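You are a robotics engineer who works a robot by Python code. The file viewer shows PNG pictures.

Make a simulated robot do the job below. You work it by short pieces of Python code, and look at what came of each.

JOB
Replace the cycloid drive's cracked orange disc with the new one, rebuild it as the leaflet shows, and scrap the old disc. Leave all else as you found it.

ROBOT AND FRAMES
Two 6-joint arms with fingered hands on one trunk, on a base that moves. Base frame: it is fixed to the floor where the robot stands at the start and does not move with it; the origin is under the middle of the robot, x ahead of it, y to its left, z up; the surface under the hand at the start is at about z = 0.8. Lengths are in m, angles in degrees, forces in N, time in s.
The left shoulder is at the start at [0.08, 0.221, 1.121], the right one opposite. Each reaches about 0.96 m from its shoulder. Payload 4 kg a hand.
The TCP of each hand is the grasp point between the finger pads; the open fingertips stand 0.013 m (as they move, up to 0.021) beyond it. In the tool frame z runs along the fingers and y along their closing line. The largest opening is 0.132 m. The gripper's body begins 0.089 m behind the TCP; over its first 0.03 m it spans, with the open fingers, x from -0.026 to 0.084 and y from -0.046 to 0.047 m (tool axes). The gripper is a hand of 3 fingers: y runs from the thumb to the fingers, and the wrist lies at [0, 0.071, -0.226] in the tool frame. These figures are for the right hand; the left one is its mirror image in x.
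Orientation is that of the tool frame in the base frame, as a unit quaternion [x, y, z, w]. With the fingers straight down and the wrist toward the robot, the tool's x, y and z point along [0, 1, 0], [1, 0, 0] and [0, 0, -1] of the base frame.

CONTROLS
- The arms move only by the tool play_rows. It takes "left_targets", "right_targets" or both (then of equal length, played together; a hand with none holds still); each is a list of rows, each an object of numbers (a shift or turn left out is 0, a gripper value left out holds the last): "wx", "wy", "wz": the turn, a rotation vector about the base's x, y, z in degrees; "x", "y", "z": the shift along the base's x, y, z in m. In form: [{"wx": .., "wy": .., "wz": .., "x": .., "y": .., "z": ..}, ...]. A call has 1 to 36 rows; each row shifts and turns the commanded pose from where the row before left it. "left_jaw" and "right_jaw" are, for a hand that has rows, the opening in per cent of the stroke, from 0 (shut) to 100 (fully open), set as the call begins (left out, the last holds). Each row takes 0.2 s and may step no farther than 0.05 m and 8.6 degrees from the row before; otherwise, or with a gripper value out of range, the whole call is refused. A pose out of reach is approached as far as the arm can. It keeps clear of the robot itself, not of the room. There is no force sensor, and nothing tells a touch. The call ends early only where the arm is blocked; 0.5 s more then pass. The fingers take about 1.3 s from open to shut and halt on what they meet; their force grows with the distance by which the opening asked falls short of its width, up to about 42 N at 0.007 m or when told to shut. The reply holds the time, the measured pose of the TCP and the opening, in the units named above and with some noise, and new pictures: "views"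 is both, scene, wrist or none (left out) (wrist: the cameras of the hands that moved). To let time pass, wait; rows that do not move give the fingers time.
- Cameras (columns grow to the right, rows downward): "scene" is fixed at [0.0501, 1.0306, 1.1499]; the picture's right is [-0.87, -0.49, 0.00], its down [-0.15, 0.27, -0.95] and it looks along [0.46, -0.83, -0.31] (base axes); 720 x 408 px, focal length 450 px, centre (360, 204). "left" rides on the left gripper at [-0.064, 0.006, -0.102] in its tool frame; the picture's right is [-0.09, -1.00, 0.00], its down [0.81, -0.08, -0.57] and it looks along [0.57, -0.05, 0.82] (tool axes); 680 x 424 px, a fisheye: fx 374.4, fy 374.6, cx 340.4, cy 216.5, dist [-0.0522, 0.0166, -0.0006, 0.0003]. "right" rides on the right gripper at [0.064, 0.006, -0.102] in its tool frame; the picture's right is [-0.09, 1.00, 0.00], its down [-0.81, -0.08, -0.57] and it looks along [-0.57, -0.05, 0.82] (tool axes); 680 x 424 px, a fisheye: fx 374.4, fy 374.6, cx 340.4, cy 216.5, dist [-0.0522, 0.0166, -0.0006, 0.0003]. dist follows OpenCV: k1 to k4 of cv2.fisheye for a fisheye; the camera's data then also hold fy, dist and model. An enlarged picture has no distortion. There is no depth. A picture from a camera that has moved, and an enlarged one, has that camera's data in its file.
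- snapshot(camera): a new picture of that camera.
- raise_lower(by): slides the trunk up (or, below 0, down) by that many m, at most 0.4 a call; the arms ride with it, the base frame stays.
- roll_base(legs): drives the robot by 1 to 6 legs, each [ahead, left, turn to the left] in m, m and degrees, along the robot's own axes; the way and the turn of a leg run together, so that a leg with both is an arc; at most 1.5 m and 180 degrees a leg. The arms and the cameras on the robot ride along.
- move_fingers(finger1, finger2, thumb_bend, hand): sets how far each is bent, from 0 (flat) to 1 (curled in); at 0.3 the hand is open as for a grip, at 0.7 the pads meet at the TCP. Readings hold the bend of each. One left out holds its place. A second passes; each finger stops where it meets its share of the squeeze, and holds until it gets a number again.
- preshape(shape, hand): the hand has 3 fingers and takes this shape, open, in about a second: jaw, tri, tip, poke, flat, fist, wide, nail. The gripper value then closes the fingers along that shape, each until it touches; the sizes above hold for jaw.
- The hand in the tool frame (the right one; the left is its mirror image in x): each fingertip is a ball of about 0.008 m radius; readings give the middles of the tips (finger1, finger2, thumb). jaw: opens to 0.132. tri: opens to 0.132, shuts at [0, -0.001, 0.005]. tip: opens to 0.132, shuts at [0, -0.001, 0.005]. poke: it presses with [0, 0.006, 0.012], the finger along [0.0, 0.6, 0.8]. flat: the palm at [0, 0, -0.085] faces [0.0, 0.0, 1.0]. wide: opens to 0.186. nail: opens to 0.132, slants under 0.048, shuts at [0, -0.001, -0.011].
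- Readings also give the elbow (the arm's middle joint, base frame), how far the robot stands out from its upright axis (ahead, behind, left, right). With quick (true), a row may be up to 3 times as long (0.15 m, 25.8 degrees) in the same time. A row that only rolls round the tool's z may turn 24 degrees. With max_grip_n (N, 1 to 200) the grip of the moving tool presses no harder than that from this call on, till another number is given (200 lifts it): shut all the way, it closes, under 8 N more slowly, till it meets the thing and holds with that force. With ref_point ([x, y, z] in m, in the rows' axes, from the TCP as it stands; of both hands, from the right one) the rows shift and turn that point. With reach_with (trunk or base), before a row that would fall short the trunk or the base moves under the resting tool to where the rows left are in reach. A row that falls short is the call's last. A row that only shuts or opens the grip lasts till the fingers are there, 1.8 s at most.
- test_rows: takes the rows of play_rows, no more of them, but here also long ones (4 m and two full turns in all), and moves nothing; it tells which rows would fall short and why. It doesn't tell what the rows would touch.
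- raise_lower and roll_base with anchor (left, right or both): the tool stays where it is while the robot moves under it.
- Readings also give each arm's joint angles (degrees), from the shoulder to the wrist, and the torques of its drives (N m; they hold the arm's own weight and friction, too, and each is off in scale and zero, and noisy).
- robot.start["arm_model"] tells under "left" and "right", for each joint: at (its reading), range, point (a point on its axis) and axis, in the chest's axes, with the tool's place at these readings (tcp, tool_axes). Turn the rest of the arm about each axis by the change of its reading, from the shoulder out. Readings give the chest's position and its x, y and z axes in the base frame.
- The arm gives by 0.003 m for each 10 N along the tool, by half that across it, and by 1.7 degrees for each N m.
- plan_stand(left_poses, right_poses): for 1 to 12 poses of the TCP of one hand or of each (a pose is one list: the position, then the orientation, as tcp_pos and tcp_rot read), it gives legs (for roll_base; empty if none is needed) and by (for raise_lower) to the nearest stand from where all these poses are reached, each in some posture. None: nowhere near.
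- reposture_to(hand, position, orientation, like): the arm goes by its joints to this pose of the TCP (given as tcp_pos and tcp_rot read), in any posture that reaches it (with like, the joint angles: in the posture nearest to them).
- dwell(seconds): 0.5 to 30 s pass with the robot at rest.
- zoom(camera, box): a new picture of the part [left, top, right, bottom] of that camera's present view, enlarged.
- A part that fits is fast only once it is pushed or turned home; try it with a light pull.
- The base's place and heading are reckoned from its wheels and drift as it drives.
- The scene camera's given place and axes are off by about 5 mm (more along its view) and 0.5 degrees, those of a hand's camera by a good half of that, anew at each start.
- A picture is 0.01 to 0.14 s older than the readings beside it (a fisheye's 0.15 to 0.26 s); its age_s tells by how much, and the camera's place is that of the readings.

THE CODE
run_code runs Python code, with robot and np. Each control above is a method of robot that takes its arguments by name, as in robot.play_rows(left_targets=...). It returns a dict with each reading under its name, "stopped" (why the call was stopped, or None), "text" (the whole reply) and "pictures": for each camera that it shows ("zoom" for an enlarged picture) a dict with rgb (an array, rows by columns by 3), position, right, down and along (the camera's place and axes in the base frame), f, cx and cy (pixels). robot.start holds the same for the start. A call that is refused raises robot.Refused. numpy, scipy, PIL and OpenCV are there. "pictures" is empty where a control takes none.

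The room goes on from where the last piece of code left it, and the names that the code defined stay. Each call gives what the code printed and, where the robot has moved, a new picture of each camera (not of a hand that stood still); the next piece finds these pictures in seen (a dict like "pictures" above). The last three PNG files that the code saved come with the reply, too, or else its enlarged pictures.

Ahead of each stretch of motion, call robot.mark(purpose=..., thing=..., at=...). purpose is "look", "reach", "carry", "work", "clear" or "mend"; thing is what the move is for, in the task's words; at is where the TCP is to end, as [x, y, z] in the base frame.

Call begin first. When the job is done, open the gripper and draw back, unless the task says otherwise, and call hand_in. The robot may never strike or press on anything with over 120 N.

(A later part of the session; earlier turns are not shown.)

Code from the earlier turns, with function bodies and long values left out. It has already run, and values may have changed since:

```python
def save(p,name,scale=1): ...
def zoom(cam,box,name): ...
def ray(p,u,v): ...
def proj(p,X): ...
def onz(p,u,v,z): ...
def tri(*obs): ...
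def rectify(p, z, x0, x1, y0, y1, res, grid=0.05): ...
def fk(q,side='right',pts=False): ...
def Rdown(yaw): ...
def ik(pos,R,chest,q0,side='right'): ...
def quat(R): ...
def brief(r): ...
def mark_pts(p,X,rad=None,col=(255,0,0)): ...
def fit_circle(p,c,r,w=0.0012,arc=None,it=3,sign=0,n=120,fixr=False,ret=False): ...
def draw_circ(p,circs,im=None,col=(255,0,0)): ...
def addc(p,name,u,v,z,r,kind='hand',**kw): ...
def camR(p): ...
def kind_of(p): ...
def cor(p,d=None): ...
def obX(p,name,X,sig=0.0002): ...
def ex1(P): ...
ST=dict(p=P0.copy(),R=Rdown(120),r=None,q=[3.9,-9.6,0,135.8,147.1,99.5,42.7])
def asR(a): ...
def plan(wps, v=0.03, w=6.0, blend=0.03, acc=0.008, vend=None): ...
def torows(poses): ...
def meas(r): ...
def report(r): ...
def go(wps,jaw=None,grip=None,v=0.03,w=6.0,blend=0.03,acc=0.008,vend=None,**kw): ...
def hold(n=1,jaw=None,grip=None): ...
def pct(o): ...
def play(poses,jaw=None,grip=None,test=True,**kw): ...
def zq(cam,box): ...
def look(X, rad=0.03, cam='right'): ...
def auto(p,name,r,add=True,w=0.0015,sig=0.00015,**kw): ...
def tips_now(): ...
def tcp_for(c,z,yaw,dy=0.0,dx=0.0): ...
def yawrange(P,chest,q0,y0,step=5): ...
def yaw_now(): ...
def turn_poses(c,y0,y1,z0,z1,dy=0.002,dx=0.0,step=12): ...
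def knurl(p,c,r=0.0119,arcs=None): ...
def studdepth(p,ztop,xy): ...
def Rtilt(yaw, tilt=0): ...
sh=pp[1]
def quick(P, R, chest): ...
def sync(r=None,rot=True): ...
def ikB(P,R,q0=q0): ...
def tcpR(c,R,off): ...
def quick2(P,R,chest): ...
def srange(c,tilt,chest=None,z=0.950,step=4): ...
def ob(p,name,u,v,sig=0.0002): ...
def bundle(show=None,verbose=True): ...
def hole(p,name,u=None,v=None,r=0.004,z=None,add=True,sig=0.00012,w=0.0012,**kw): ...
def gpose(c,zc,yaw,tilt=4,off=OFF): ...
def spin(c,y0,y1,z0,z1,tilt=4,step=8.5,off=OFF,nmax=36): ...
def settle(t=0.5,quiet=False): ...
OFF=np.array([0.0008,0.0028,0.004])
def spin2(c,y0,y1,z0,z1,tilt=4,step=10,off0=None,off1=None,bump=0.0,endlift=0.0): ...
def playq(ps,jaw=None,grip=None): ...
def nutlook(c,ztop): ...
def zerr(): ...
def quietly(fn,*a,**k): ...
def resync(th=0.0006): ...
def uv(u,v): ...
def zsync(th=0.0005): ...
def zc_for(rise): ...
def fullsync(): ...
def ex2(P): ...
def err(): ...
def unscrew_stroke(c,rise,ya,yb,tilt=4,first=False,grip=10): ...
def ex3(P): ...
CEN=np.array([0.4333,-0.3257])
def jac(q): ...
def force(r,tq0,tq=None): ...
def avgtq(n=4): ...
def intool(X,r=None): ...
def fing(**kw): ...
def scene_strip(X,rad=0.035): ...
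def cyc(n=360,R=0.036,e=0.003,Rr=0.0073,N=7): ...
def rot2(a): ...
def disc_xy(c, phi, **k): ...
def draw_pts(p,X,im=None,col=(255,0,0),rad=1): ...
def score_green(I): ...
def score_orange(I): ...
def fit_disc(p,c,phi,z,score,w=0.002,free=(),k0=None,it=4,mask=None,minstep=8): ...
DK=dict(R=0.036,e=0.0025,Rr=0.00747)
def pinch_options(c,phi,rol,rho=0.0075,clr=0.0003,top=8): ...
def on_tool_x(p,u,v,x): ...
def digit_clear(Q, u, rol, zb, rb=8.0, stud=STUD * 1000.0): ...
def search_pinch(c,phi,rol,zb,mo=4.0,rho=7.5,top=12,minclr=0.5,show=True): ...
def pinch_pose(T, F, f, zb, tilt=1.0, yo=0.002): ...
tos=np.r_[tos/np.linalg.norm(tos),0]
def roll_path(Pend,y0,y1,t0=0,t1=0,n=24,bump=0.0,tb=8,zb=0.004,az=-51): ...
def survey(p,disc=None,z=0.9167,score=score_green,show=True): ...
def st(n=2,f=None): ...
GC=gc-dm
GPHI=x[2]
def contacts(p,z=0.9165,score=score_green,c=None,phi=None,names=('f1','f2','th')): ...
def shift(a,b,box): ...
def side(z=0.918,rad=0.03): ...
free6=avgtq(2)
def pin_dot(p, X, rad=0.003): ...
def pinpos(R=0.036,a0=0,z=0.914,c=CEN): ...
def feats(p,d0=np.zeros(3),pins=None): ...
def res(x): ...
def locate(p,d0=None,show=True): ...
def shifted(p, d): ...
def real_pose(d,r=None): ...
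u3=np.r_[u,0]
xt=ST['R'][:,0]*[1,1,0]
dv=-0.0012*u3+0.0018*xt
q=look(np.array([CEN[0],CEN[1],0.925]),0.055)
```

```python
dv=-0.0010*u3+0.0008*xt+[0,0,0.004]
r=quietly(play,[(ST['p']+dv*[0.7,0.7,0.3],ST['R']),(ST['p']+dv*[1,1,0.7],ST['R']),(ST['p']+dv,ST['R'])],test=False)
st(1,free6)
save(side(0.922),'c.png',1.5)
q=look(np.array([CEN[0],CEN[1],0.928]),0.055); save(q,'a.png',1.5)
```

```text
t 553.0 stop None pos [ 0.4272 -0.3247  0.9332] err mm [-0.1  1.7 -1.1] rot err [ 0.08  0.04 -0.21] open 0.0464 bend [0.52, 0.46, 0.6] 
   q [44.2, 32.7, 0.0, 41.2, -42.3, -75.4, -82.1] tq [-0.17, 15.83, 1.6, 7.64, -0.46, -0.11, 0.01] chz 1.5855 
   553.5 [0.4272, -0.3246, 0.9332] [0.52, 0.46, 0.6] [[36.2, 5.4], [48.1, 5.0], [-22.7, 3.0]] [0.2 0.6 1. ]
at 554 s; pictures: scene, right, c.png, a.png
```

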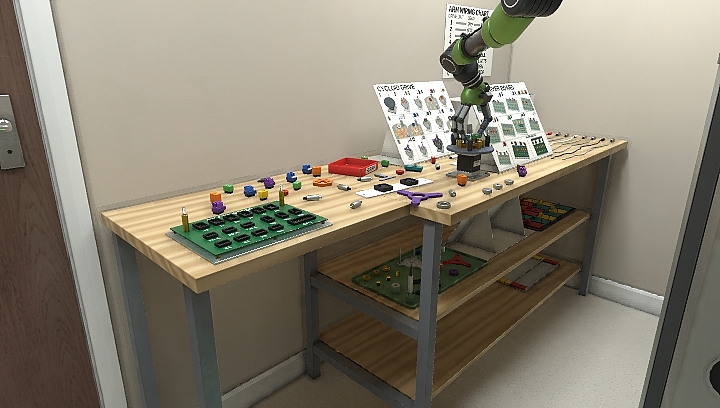

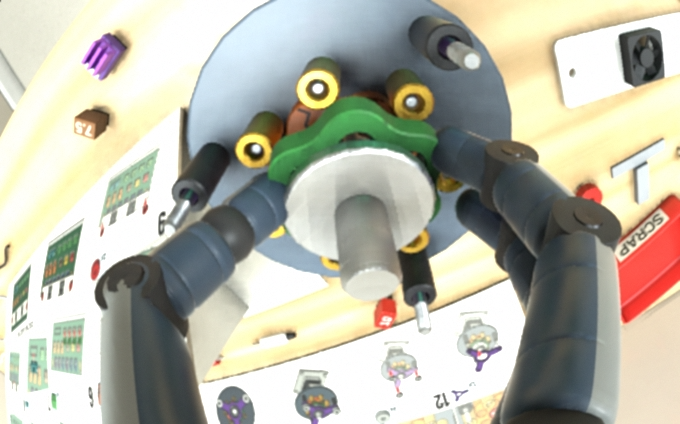

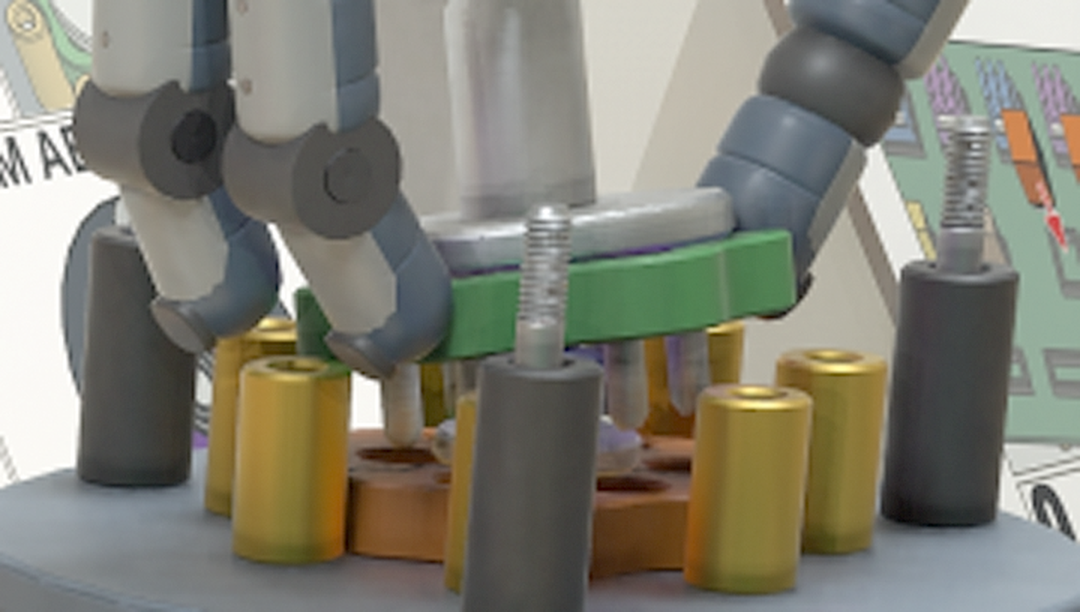

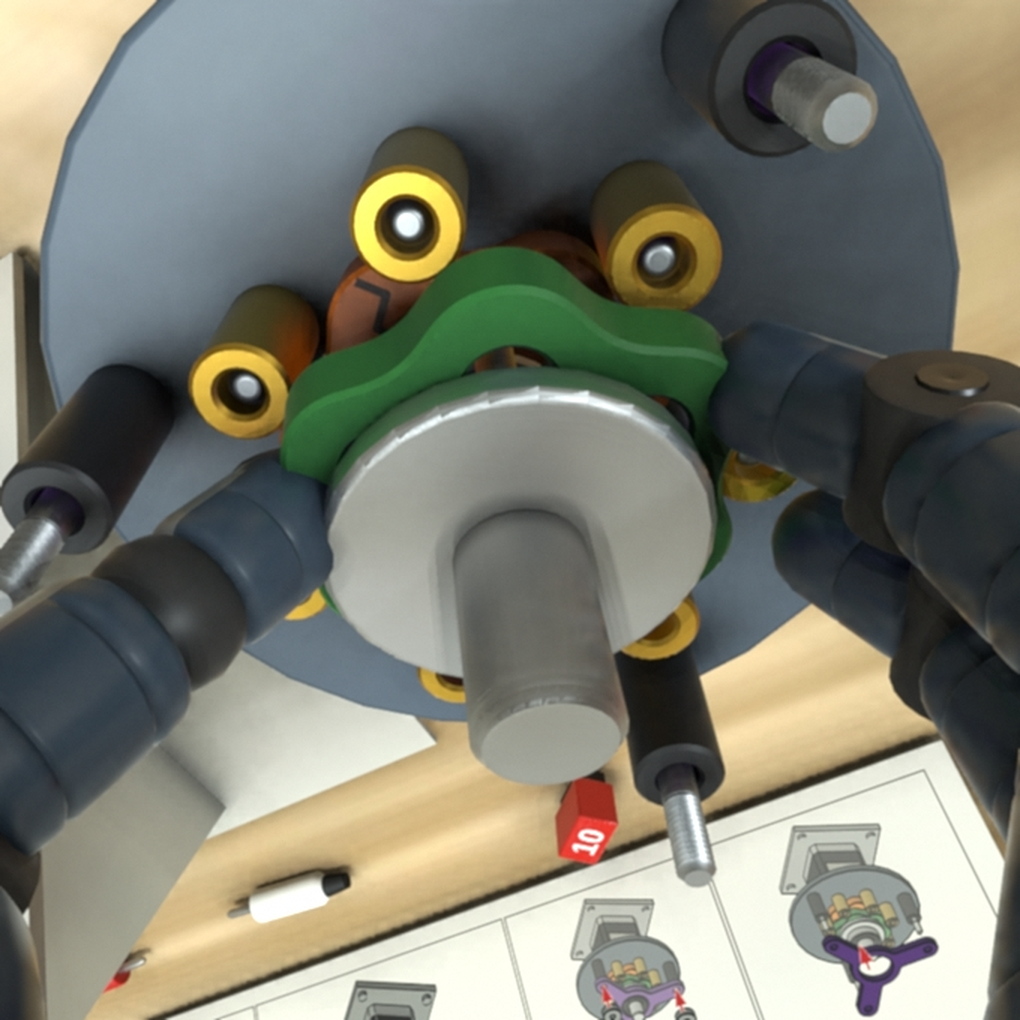

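```python
dv=0.0010*u3-0.0015*xt+[0,0,-0.0032]
r=quietly(play,[(ST['p']+dv*0.5,ST['R']),(ST['p']+dv,ST['R'])],test=False)
st(1,free6); s1=side(0.922)
r=fing(finger2=0.57)
st(2,free6)
save(np.vstack([s1,side(0.922)]),'c.png',1.5)
q=look(np.array([CEN[0],CEN[1],0.928]),0.055); save(q,'a.png',1.5)
```

```text
t 554.3 stop None pos [ 0.4295 -0.3264  0.9317] err mm [0.4 0.2 0.6] rot err [ 0.08  0.04 -0.21] open 0.0463 bend [0.52, 0.46, 0.6] 
   q [44.0, 33.5, 0.0, 39.3, -42.5, -74.8, -81.3] tq [-0.88, 16.64, 1.31, 6.56, -0.18, 0.21, 0.12] chz 1.5855 
   554.8 [0.4304, -0.3267, 0.9303] [0.53, 0.46, 0.6] [[36.2, 5.4], [48.1, 5.0], [-22.7, 3.0]] [-0.8 -0.3  1.2]
t 555.6 stop None pos [ 0.4303 -0.3267  0.9304] err mm [ 1.2 -0.1 -0.7] rot err [ 0.08  0.04 -0.21] open 0.0463 bend [0.53, 0.49, 0.6] 
   q [44.1, 33.6, 0.0, 39.1, -42.4, -74.6, -81.2] tq [0.21, 15.09, 1.5, 6.67, -0.42, -0.12, -0.05] chz 1.5855 
   tips [[0.0117, 0.0362, 0.0061], [-0.0121, 0.0417, 0.0059], [-0.0003, -0.0236, 0.003]]
   556.1 [0.4302, -0.3267, 0.9304] [0.53, 0.49, 0.6] [[36.2, 6.1], [41.7, 5.9], [-23.6, 3.0]] [1.1 0.1 1.8]
   556.6 [0.4301, -0.3268, 0.9304] [0.53, 0.49, 0.6] [[36.2, 6.1], [41.7, 5.9], [-23.6, 3.0]] [1.6 0.1 2. ]
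at 557 s; pictures: scene, c.png, a.png
```

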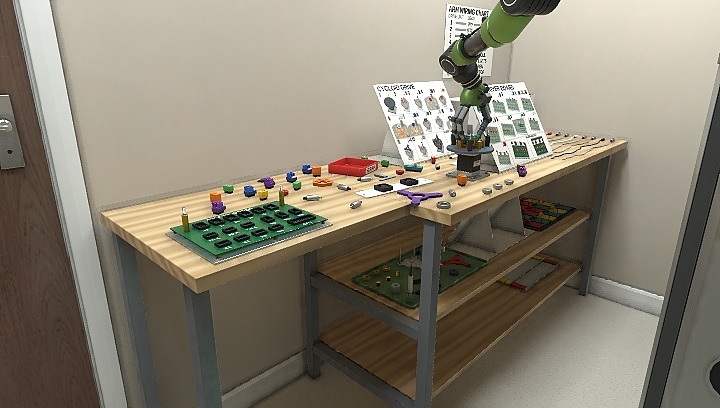

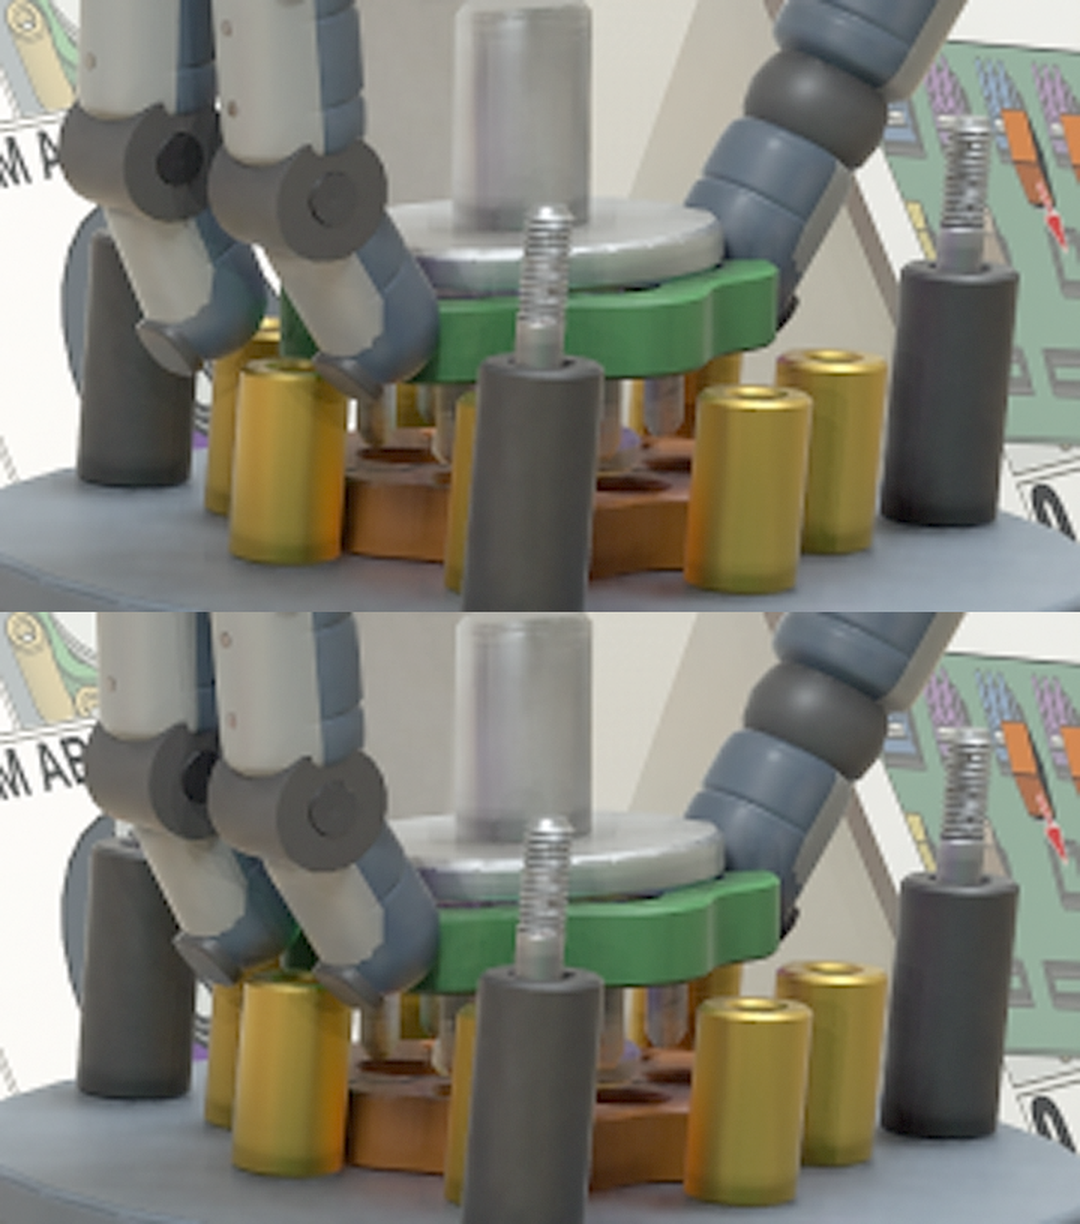

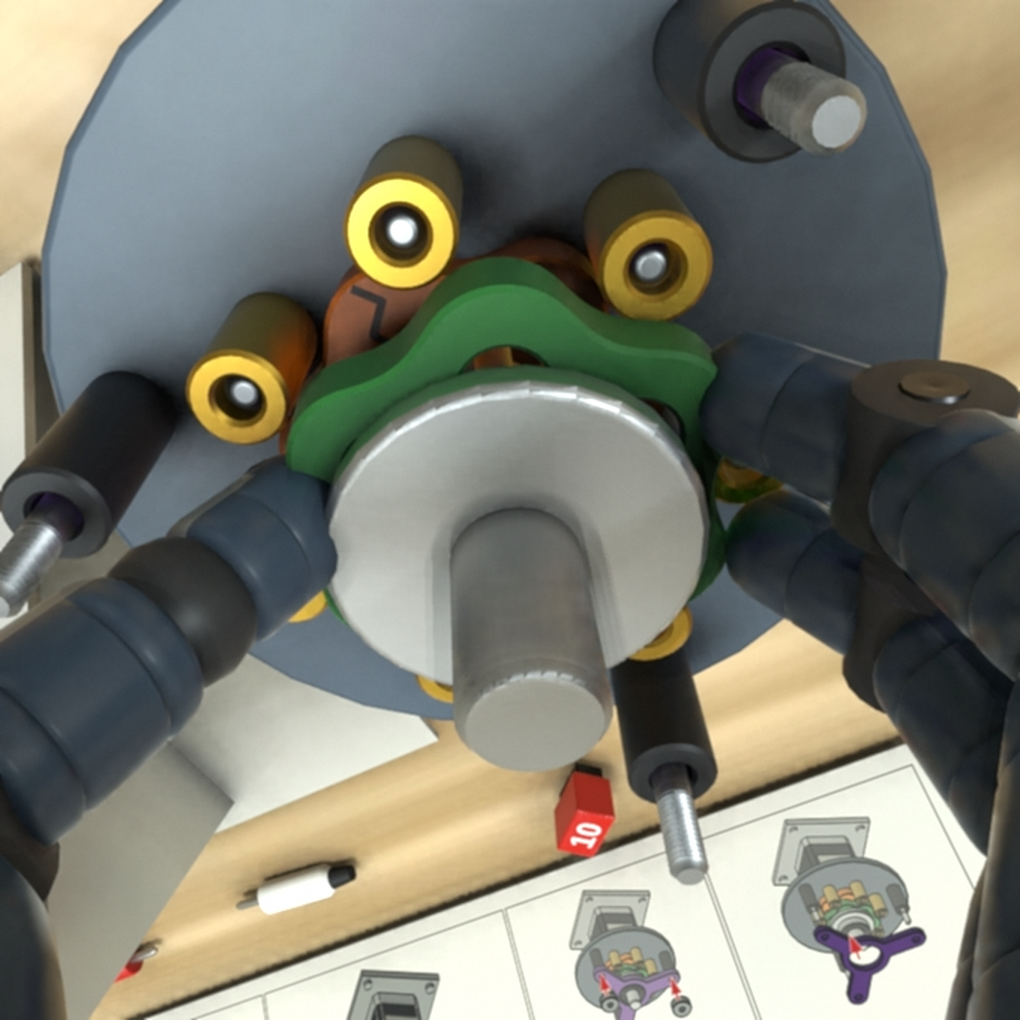

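```python
dv=np.array([0,0,0.0025])
r=quietly(play,[(ST['p']+dv*0.5,ST['R']),(ST['p']+dv,ST['R'])],test=False)
st(1,free6); s1=side(0.922)
if ST['r']['right_fingertips'][1][1]>0.039:
    r=fing(finger2=0.60); st(1,free6)
save(np.vstack([s1,side(0.922)]),'c.png',1.5)
q=look(np.array([CEN[0],CEN[1],0.928]),0.055); save(q,'a.png',1.5)
```

```text
t 557.6 stop None pos [ 0.4294 -0.3272  0.9322] err mm [ 0.3 -0.6 -1.4] rot err [ 0.16  0.26 -0.1 ] open 0.0463 bend [0.53, 0.5, 0.6] 
   q [44.0, 33.3, 0.0, 40.0, -42.4, -75.1, -81.5] tq [0.77, 15.75, 1.71, 7.26, -0.57, -0.2, -0.07] chz 1.5855 
   558.1 [0.4286, -0.326, 0.9315] [0.55, 0.52, 0.61] [[32.1, 4.7], [37.1, 6.6], [-20.3, 1.6]] [-0.7  0.6  0.8]
at 558 s; pictures: scene, right, c.png, a.png
```

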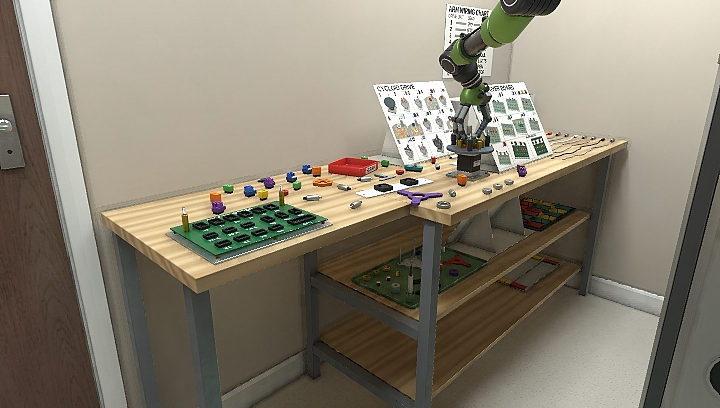

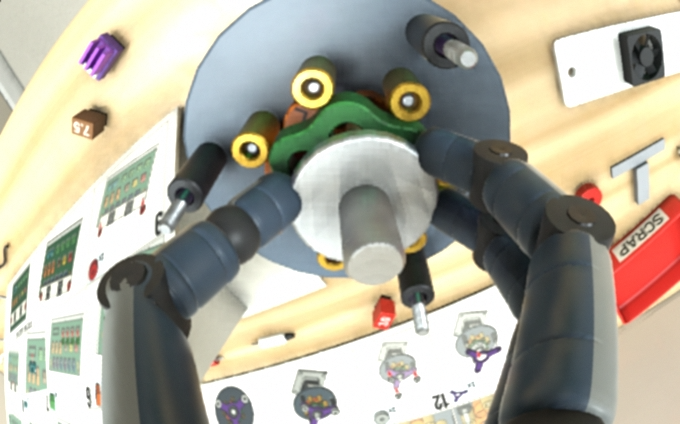

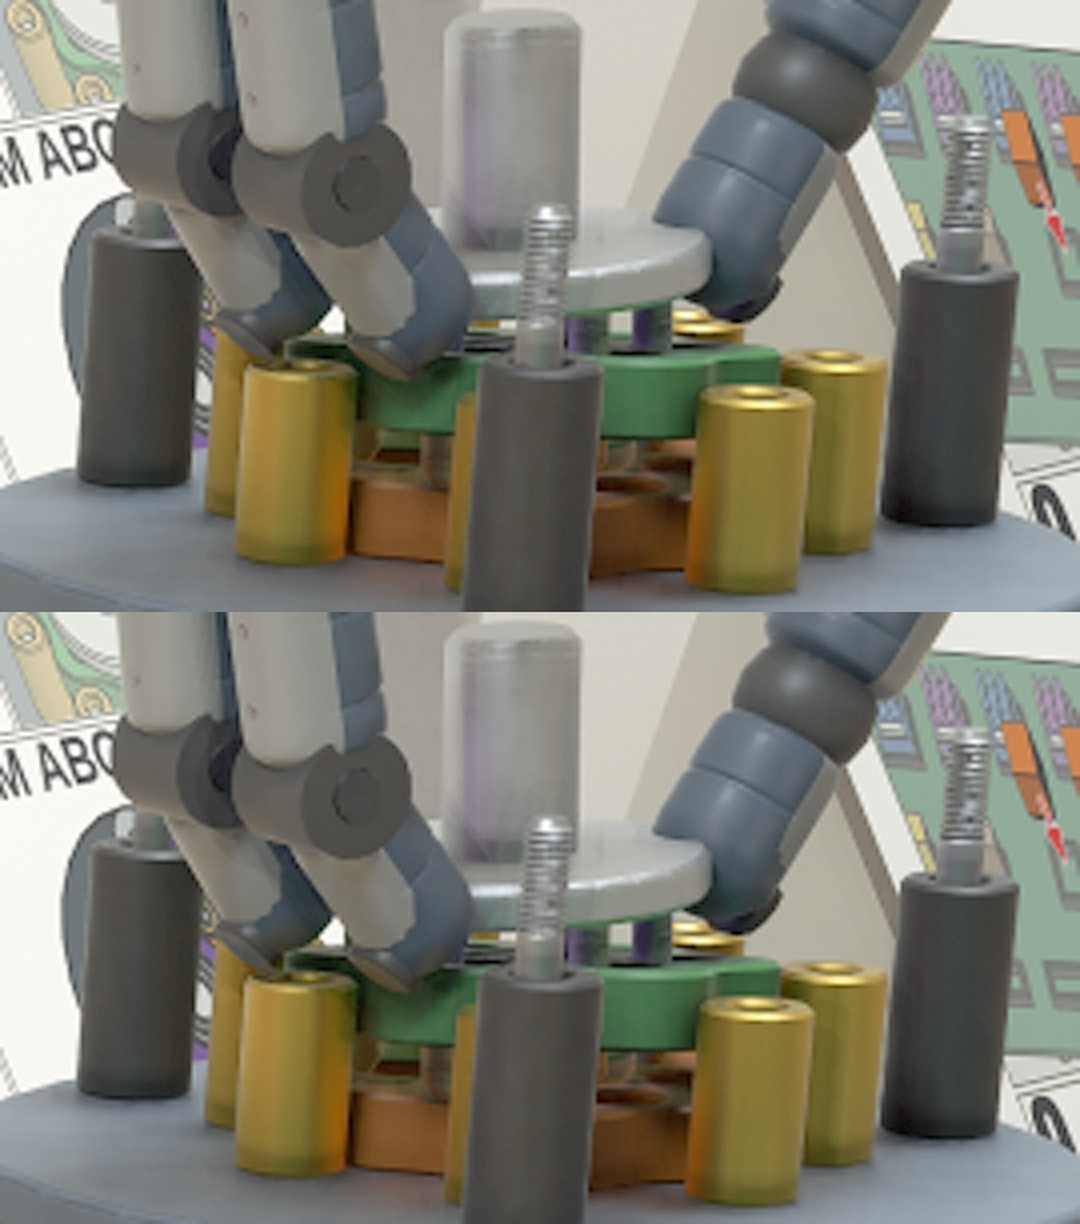

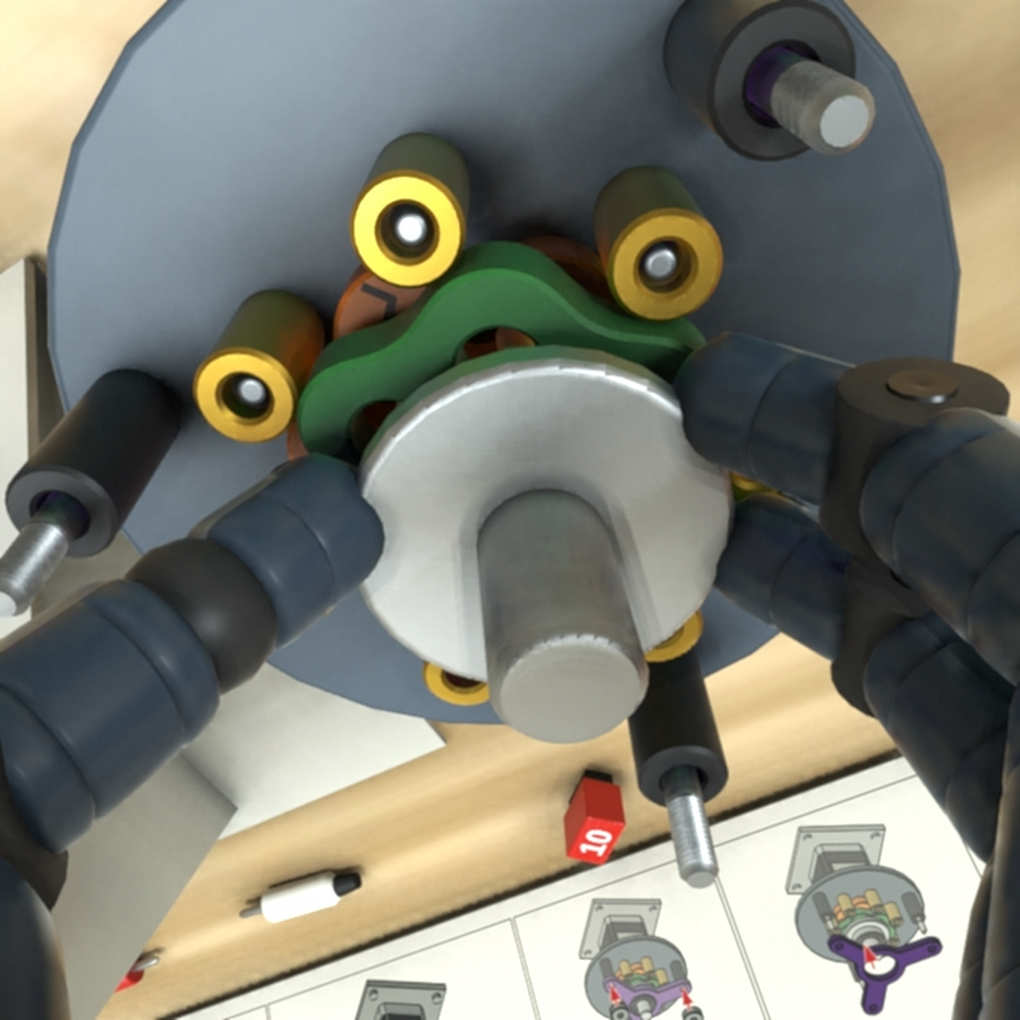

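```python
robot.mark(purpose='mend',thing='output flange',at=[0.4286,-0.326,0.9315])
st(2,free6)
q=look(np.array([CEN[0],CEN[1],0.932]),0.05)
P,R=meas(ST['r'])
for zz in (0.931,0.933):
    c1,rr,inl=fit_circle(q,np.r_[(P+R@[0,0.006,0])[:2],zz],0.0241,w=0.003); print('rim',zz,intool(c1),rr,inl)
save(q,'a.png',1.5); save(side(0.922),'c.png',1.5)
```

```text
558.6 [0.4289, -0.3259, 0.9315] [0.56, 0.54, 0.61] [[32.1, 4.7], [35.3, 4.8], [-20.3, 1.6]] [-0.3  0.6 -0.4]
   559.1 [0.4291, -0.3259, 0.9316] [0.56, 0.54, 0.61] [[32.1, 4.7], [35.3, 4.8], [-20.3, 1.6]] [-0.5  1.3  0.9]
rim 0.931 [-3.8  6.7  0.5] 0.024448095310678687 0.525
rim 0.933 [-2.6  6.9 -1.5] 0.0240644999825586 0.625
at 559 s; pictures: scene, a.png, c.png
```

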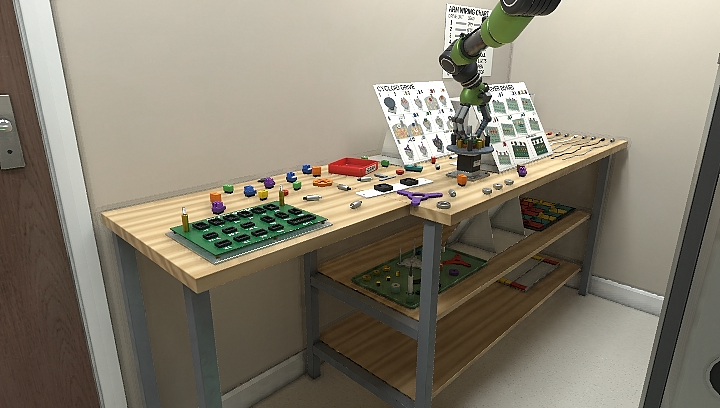

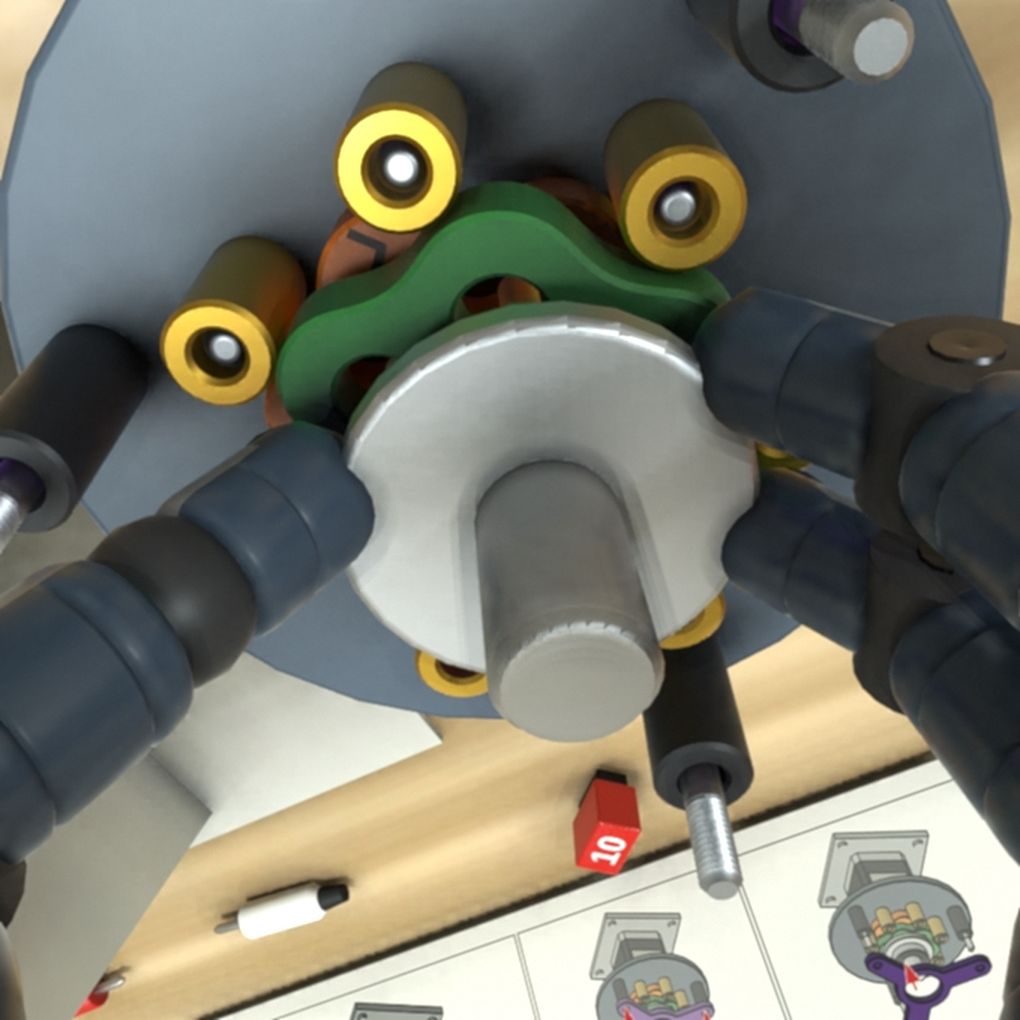

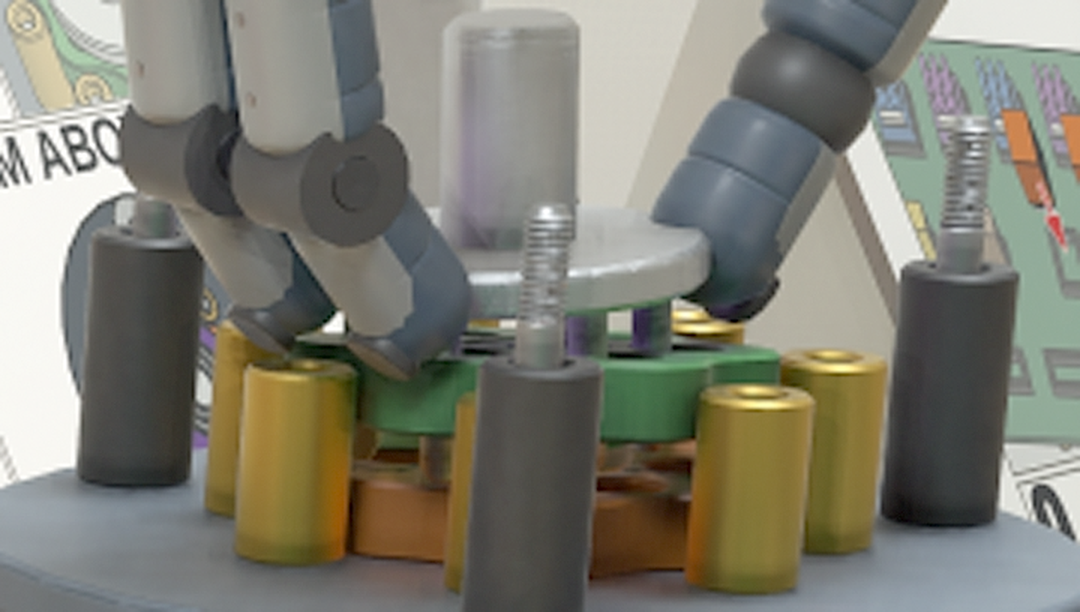

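```python
robot.mark(purpose='carry',thing='output flange',at=[0.535,0.10,0.831])
P=ST['p'].copy()
r=quietly(go,[(P+[0.0005,0,0.009],None)],v=0.003,acc=0.002)
st(1,free6)
save(side(0.925),'c.png',1.5)
q=look(np.array([CEN[0],CEN[1],0.935]),0.055); save(q,'a.png',1.5)
```

```text
t 560.4 stop None pos [ 0.431  -0.3277  0.9413] err mm [ 1.4 -1.1 -1.3] rot err [ 0.01  0.19 -0.1 ] open 0.0318 bend [0.58, 0.56, 0.62] 
   q [44.1, 32.5, 0.0, 43.0, -42.0, -76.7, -83.2] tq [-0.2, 15.82, 1.99, 7.31, -0.39, 0.02, 0.09] chz 1.5855 
   560.9 [0.4308, -0.3274, 0.9415] [0.58, 0.56, 0.62] [[28.0, 4.6], [31.1, 5.3], [-18.5, 2.1]] [0.2 0.5 0.7]
at 561 s; pictures: scene, right, c.png, a.png
```

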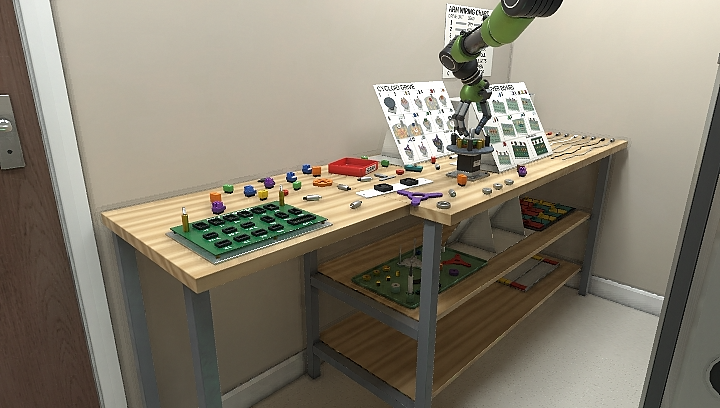

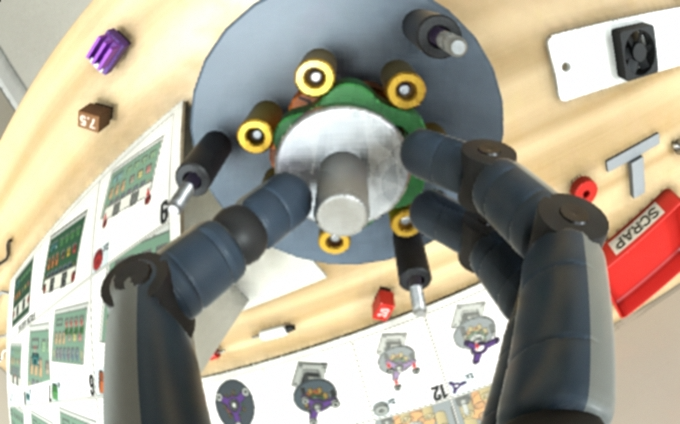

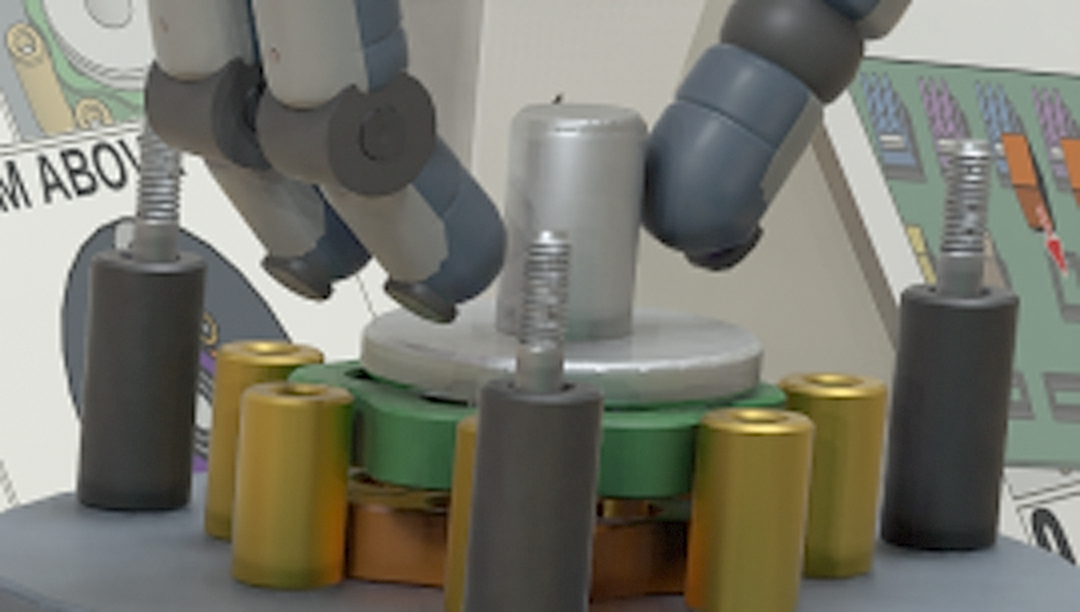

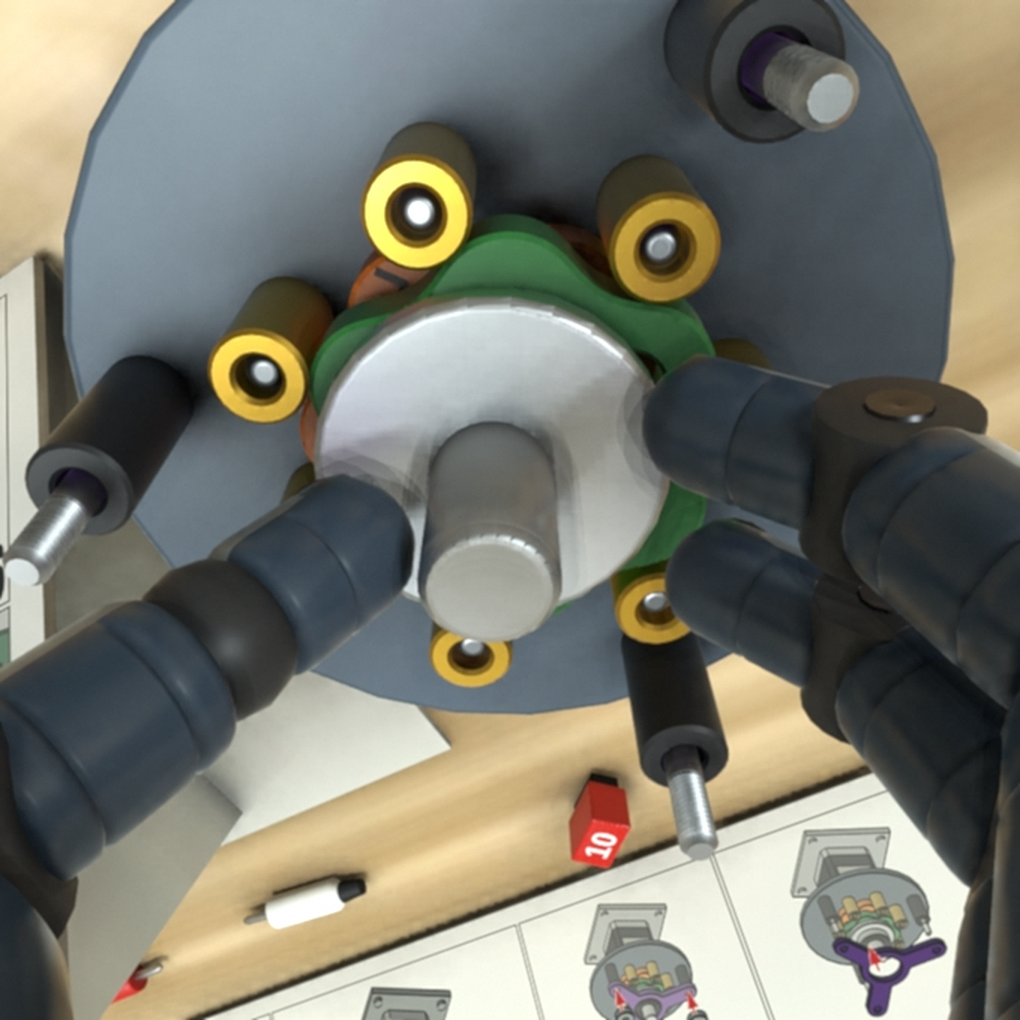

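```python
ch=np.array(ST['r']['chest position'])
def qgen(P,yaw,tilt,chest,fam=-1):
    s=chest+sh; az=np.degrees(np.arctan2(P[1]-s[1],P[0]-s[0])); best=None
    d=(yaw-az+180)%360-180
    for j5 in (-35,0,35):
        q,e=ik(np.array(P),Rtilt(yaw,tilt),chest,[-az,30,0,50,j5,fam*80,-d if fam<0 else 180-d])
        if best is None or e<best[1]-1e-5: best=(q,e)
    return best
for dz in (-0.05,-0.08,-0.12,-0.2,-0.3):
    print('dz',dz)
    for nm,P,y,t in [('grip',[0.433,-0.322,0.916],-105,1),('up',[0.433,-0.322,0.975],-105,1),('mid',[0.42,-0.31,0.975],-51,6),('park',[0.467,-0.155,0.815],-105,1),('y49',[0.433,-0.322,0.916],49,0),('y101',[0.433,-0.322,0.916],101,0),('tray',[0.76,-0.19,0.86],-105,0),('tray180',[0.76,-0.19,0.86],-190,0),('new',[0.774,-0.017,0.815],-105,0),('new180',[0.774,-0.017,0.815],-170,0)]:
        q,e=qgen(P,y,t,ch+[0,0,dz]); print('   %-8s'%nm,q.round(0),round(e,4))
p=robot.snapshot(camera='left')['pictures']['left']; save(p,'a.png')
```

```text
dz -0.05
   grip     [ 56.  51.   0.  12.  28. -91.  42.] 0.0002
   up       [  56.   39.    0.   45.   30. -110.   53.] 0.0
   mid      [  52.   45.    0.   33.   -1. -115.   -1.] 0.0229
   park     [ 43.  27.   0.  38.  34. -87.  54.] 0.0
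   y49      [ 44.  30.   0.  51. -41. -81. -87.] 0.0
   y101     [  48.   20.    0.   68.  -24.  -54. -140.] 0.0
   tray     [ 28.  50.   0.  12.  42. -58.  54.] 0.1189
   tray180  [ 25.  48.   0.  12.  38. -14. 131.] 0.0774
   new      [ 15.  46.   0.  12.  48. -50.  59.] 0.1068
   new180   [ 13.  44.   0.  12.  55. -15. 109.] 0.076
dz -0.08
   grip     [  56.   42.    0.   36.   29. -104.   49.] 0.0
   up       [  56.   38.    0.   52.   31. -115.   56.] 0.0011
   mid      [  52.   54.    0.   19.   -0. -115.   -1.] 0.0369
   park     [ 43.  23.   0.  50.  34. -93.  58.] 0.0
   y49      [ 44.  29.   0.  58. -40. -86. -91.] 0.0
   y101     [  48.   19.    0.   74.  -23.  -59. -143.] 0.0
   tray     [ 29.  52.   0.  12.  41. -61.  56.] 0.1062
   tray180  [ 26.  50.   0.  12.  32. -17. 137.] 0.0624
   new      [ 15.  48.   0.  12.  47. -53.  62.] 0.0921
   new180   [ 13.  46.   0.  12.  47. -18. 117.] 0.0592
dz -0.12
   grip     [  56.   39.    0.   48.   30. -112.   54.] 0.0
   up       [  56.   40.    0.   55.   33. -115.   61.] 0.0257
   mid      [  52.   66.    0.    2.   -0. -112.   -1.] 0.0466
   park     [  43.   20.    0.   62.   34. -100.   63.] 0.0
   y49      [ 44.  28.   0.  66. -40. -91. -95.] 0.0
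   y101     [  48.   19.    0.   80.  -22.  -65. -146.] 0.0
   tray     [ 29.  55.   0.  12.  40. -65.  59.] 0.0908
   tray180  [ 26.  53.   0.  12.  26. -21. 144.] 0.0443
   new      [ 16.  51.   0.  12.  45. -58.  65.] 0.0743
   new180   [ 13.  49.   0.  12.  38. -22. 126.] 0.0388
dz -0.2
   grip     [  56.   39.    0.   58.   34. -115.   63.] 0.038
   up       [  56.   35.    0.   73.   38. -115.   72.] 0.0686
   mid      [  52.   20.    0.   91.   -1. -115.   -1.] 0.1263
   park     [  42.   18.    0.   78.   37. -112.   72.] 0.0
   y49      [  44.   29.    0.   78.  -41. -101. -104.] 0.0
   y101     [  48.   21.    0.   91.  -20.  -77. -150.] 0.0
   tray     [ 29.  61.   0.  12.  39. -74.  64.] 0.0653
   tray180  [ 26.  60.   0.  12.  19. -32. 152.] 0.0147
   new      [ 16.  57.   0.  12.  43. -67.  72.] 0.0442
   new180   [ 13.  56.   0.  12.  28. -32. 138.] 0.0049
dz -0.3
   grip     [  56.   34.    0.   81.   42. -115.   77.] 0.0865
   up       [  58.   35.    0.   88.   48. -115.   85.] 0.1085
   mid      [  52.   17.    0.  107.   -1. -115.   -1.] 0.1717
   park     [  42.   16.    0.   95.   41. -115.   84.] 0.0354
   y49      [  44.   34.    0.   87.  -44. -111. -113.] 0.0
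   y101     [  48.   27.    0.  100.  -20.  -91. -155.] 0.0
   tray     [ 29.  69.   0.  12.  38. -84.  70.] 0.0428
   tray180  [ 26.  56.   0.  36.  12. -54. 160.] 0.0
   new      [ 17.  65.   0.  12.  41. -78.  79.] 0.0166
   new180   [ 13.  46.   0.  48.  17. -58. 152.] 0.0
at 561 s; pictures: a.png
```

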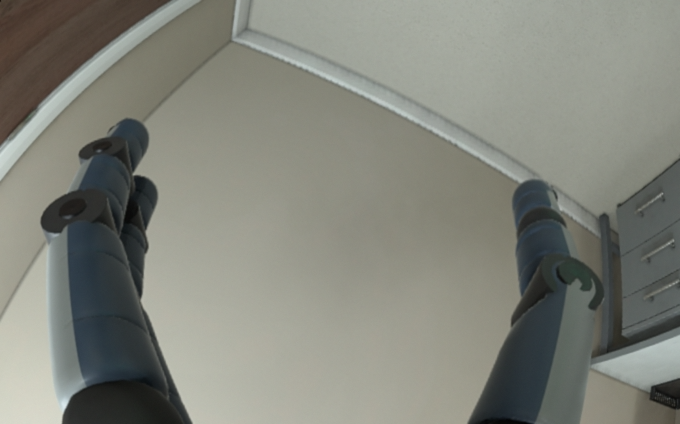

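```python
import inspect
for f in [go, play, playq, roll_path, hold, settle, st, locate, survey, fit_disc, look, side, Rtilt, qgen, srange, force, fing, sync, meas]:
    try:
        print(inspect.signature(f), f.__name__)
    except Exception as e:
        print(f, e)
print(ST['p'], ST['R'])
r=robot.snapshot(camera='right'); p=r['pictures']['right']
save(p['rgb'],'a.png') if 'save' in globals() else None
print(r['text'][:1500])
```

```text
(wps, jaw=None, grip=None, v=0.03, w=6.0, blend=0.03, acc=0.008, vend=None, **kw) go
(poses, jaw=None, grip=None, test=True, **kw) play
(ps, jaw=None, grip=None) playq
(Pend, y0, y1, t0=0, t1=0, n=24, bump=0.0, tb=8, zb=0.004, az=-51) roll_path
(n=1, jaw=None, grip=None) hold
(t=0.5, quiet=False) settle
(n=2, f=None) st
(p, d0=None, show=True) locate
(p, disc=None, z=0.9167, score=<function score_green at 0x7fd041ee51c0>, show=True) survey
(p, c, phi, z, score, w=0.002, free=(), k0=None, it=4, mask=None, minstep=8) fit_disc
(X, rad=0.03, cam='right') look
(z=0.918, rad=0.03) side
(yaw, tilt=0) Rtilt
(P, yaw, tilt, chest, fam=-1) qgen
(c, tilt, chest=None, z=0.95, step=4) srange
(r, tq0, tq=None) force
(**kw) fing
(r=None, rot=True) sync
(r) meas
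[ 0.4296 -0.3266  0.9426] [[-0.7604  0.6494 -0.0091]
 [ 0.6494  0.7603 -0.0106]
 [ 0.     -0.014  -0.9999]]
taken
at 561 s; pictures: a.png
```

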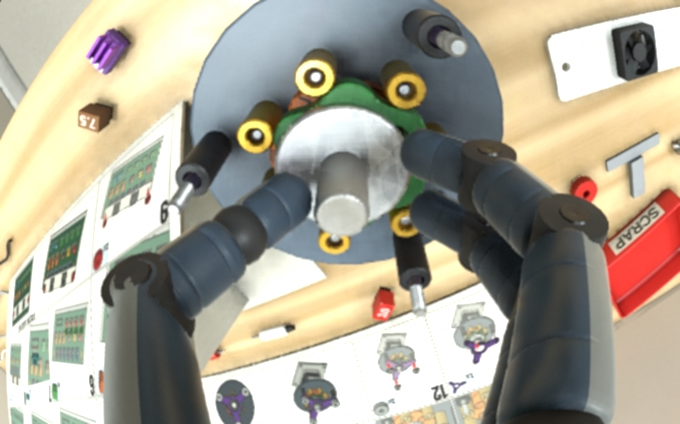

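```python
r=robot.snapshot(camera='scene'); save(r['pictures']['scene']['rgb'],'s.png')
```

```text
at 561 s; pictures: s.png
```

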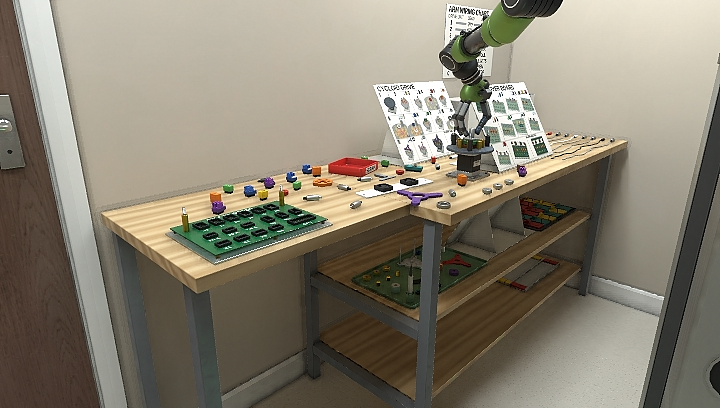

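```python
r=settle(quiet=True)
print({k:r[k] for k in r if k not in ('text','pictures')})
p=look(np.r_[CEN,0.917],0.055); d=locate(p)
save(p,'a.png')
print(GC,GPHI,DK,sh,tos,OFF)
s=look(np.array([0.314,-0.222,0.81]),0.06,'scene'); save(s,'b.png')
```

```text
{'stopped': None, 'clock': 561.4, 'left_tcp_pos': [0.5358, 1.0211, 1.1825], 'left_tcp_rot': [0.687, 0.683, 0.247, -0.004], 'left_opening': 0.132, 'left_shape': 'jaw', 'left_bend': [0.3, 0.3, 0.3], 'left_fingertips': [[-0.0122, 0.0736, 0.0047], [0.0121, 0.0739, 0.0048], [-0.0004, -0.0745, 0.0034]], 'left_joint angles': [41.0, 36.5, 0.0, 76.5, -30.0, -113.8, -46.1], 'left_joint torques': [0.1, 20.03, 0.54, 6.36, -0.17, 0.15, -0.19], 'left_elbow': [0.2727, 0.7248, 1.3082], 'right_tcp_pos': [0.4308, -0.3274, 0.9415], 'right_tcp_rot': [0.347, 0.938, -0.006, -0.004], 'right_opening': 0.032, 'right_shape': 'fingers', 'right_bend': [0.58, 0.56, 0.62], 'right_fingertips': [[0.0125, 0.028, 0.0046], [-0.0121, 0.0311, 0.0053], [0.0001, -0.0185, 0.0021]], 'right_joint angles': [44.1, 32.4, 0.0, 43.2, -42.0, -76.8, -83.2], 'right_joint torques': [-0.26, 16.52, 1.36, 7.4, -0.5, 0.12, 0.11], 'right_elbow': [0.2439, -0.0456, 1.2884], 'trunk travel left (down, up)': [-0.838, 0.002], 'robot x, y, heading': [-0.0002, 0.3374, -0.5], 'stands out': [0.616, 0.29, 0.705, 0.718], 'chest position': [0.004, 0.3386, 1.5855], 'chest axes': [[1.0, -0.0055, -0.0027], [0.0055, 1.0, 0.0], [0.0027, 0.0, 1.0]]}
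locate [-0.6   0.68  0.59] ['p0', 'p1', 'p2', 's0', 's1'] rms 0.07
[ 0.4336 -0.3241] 107.82499689134465 {'R': 0.036, 'e': 0.0025, 'Rr': 0.00747} [ 0.0769 -0.2213  0.0003] [-0.631   0.7758  0.    ] [0.0008 0.0028 0.004 ]
at 561 s; pictures: scene, a.png, b.png
```

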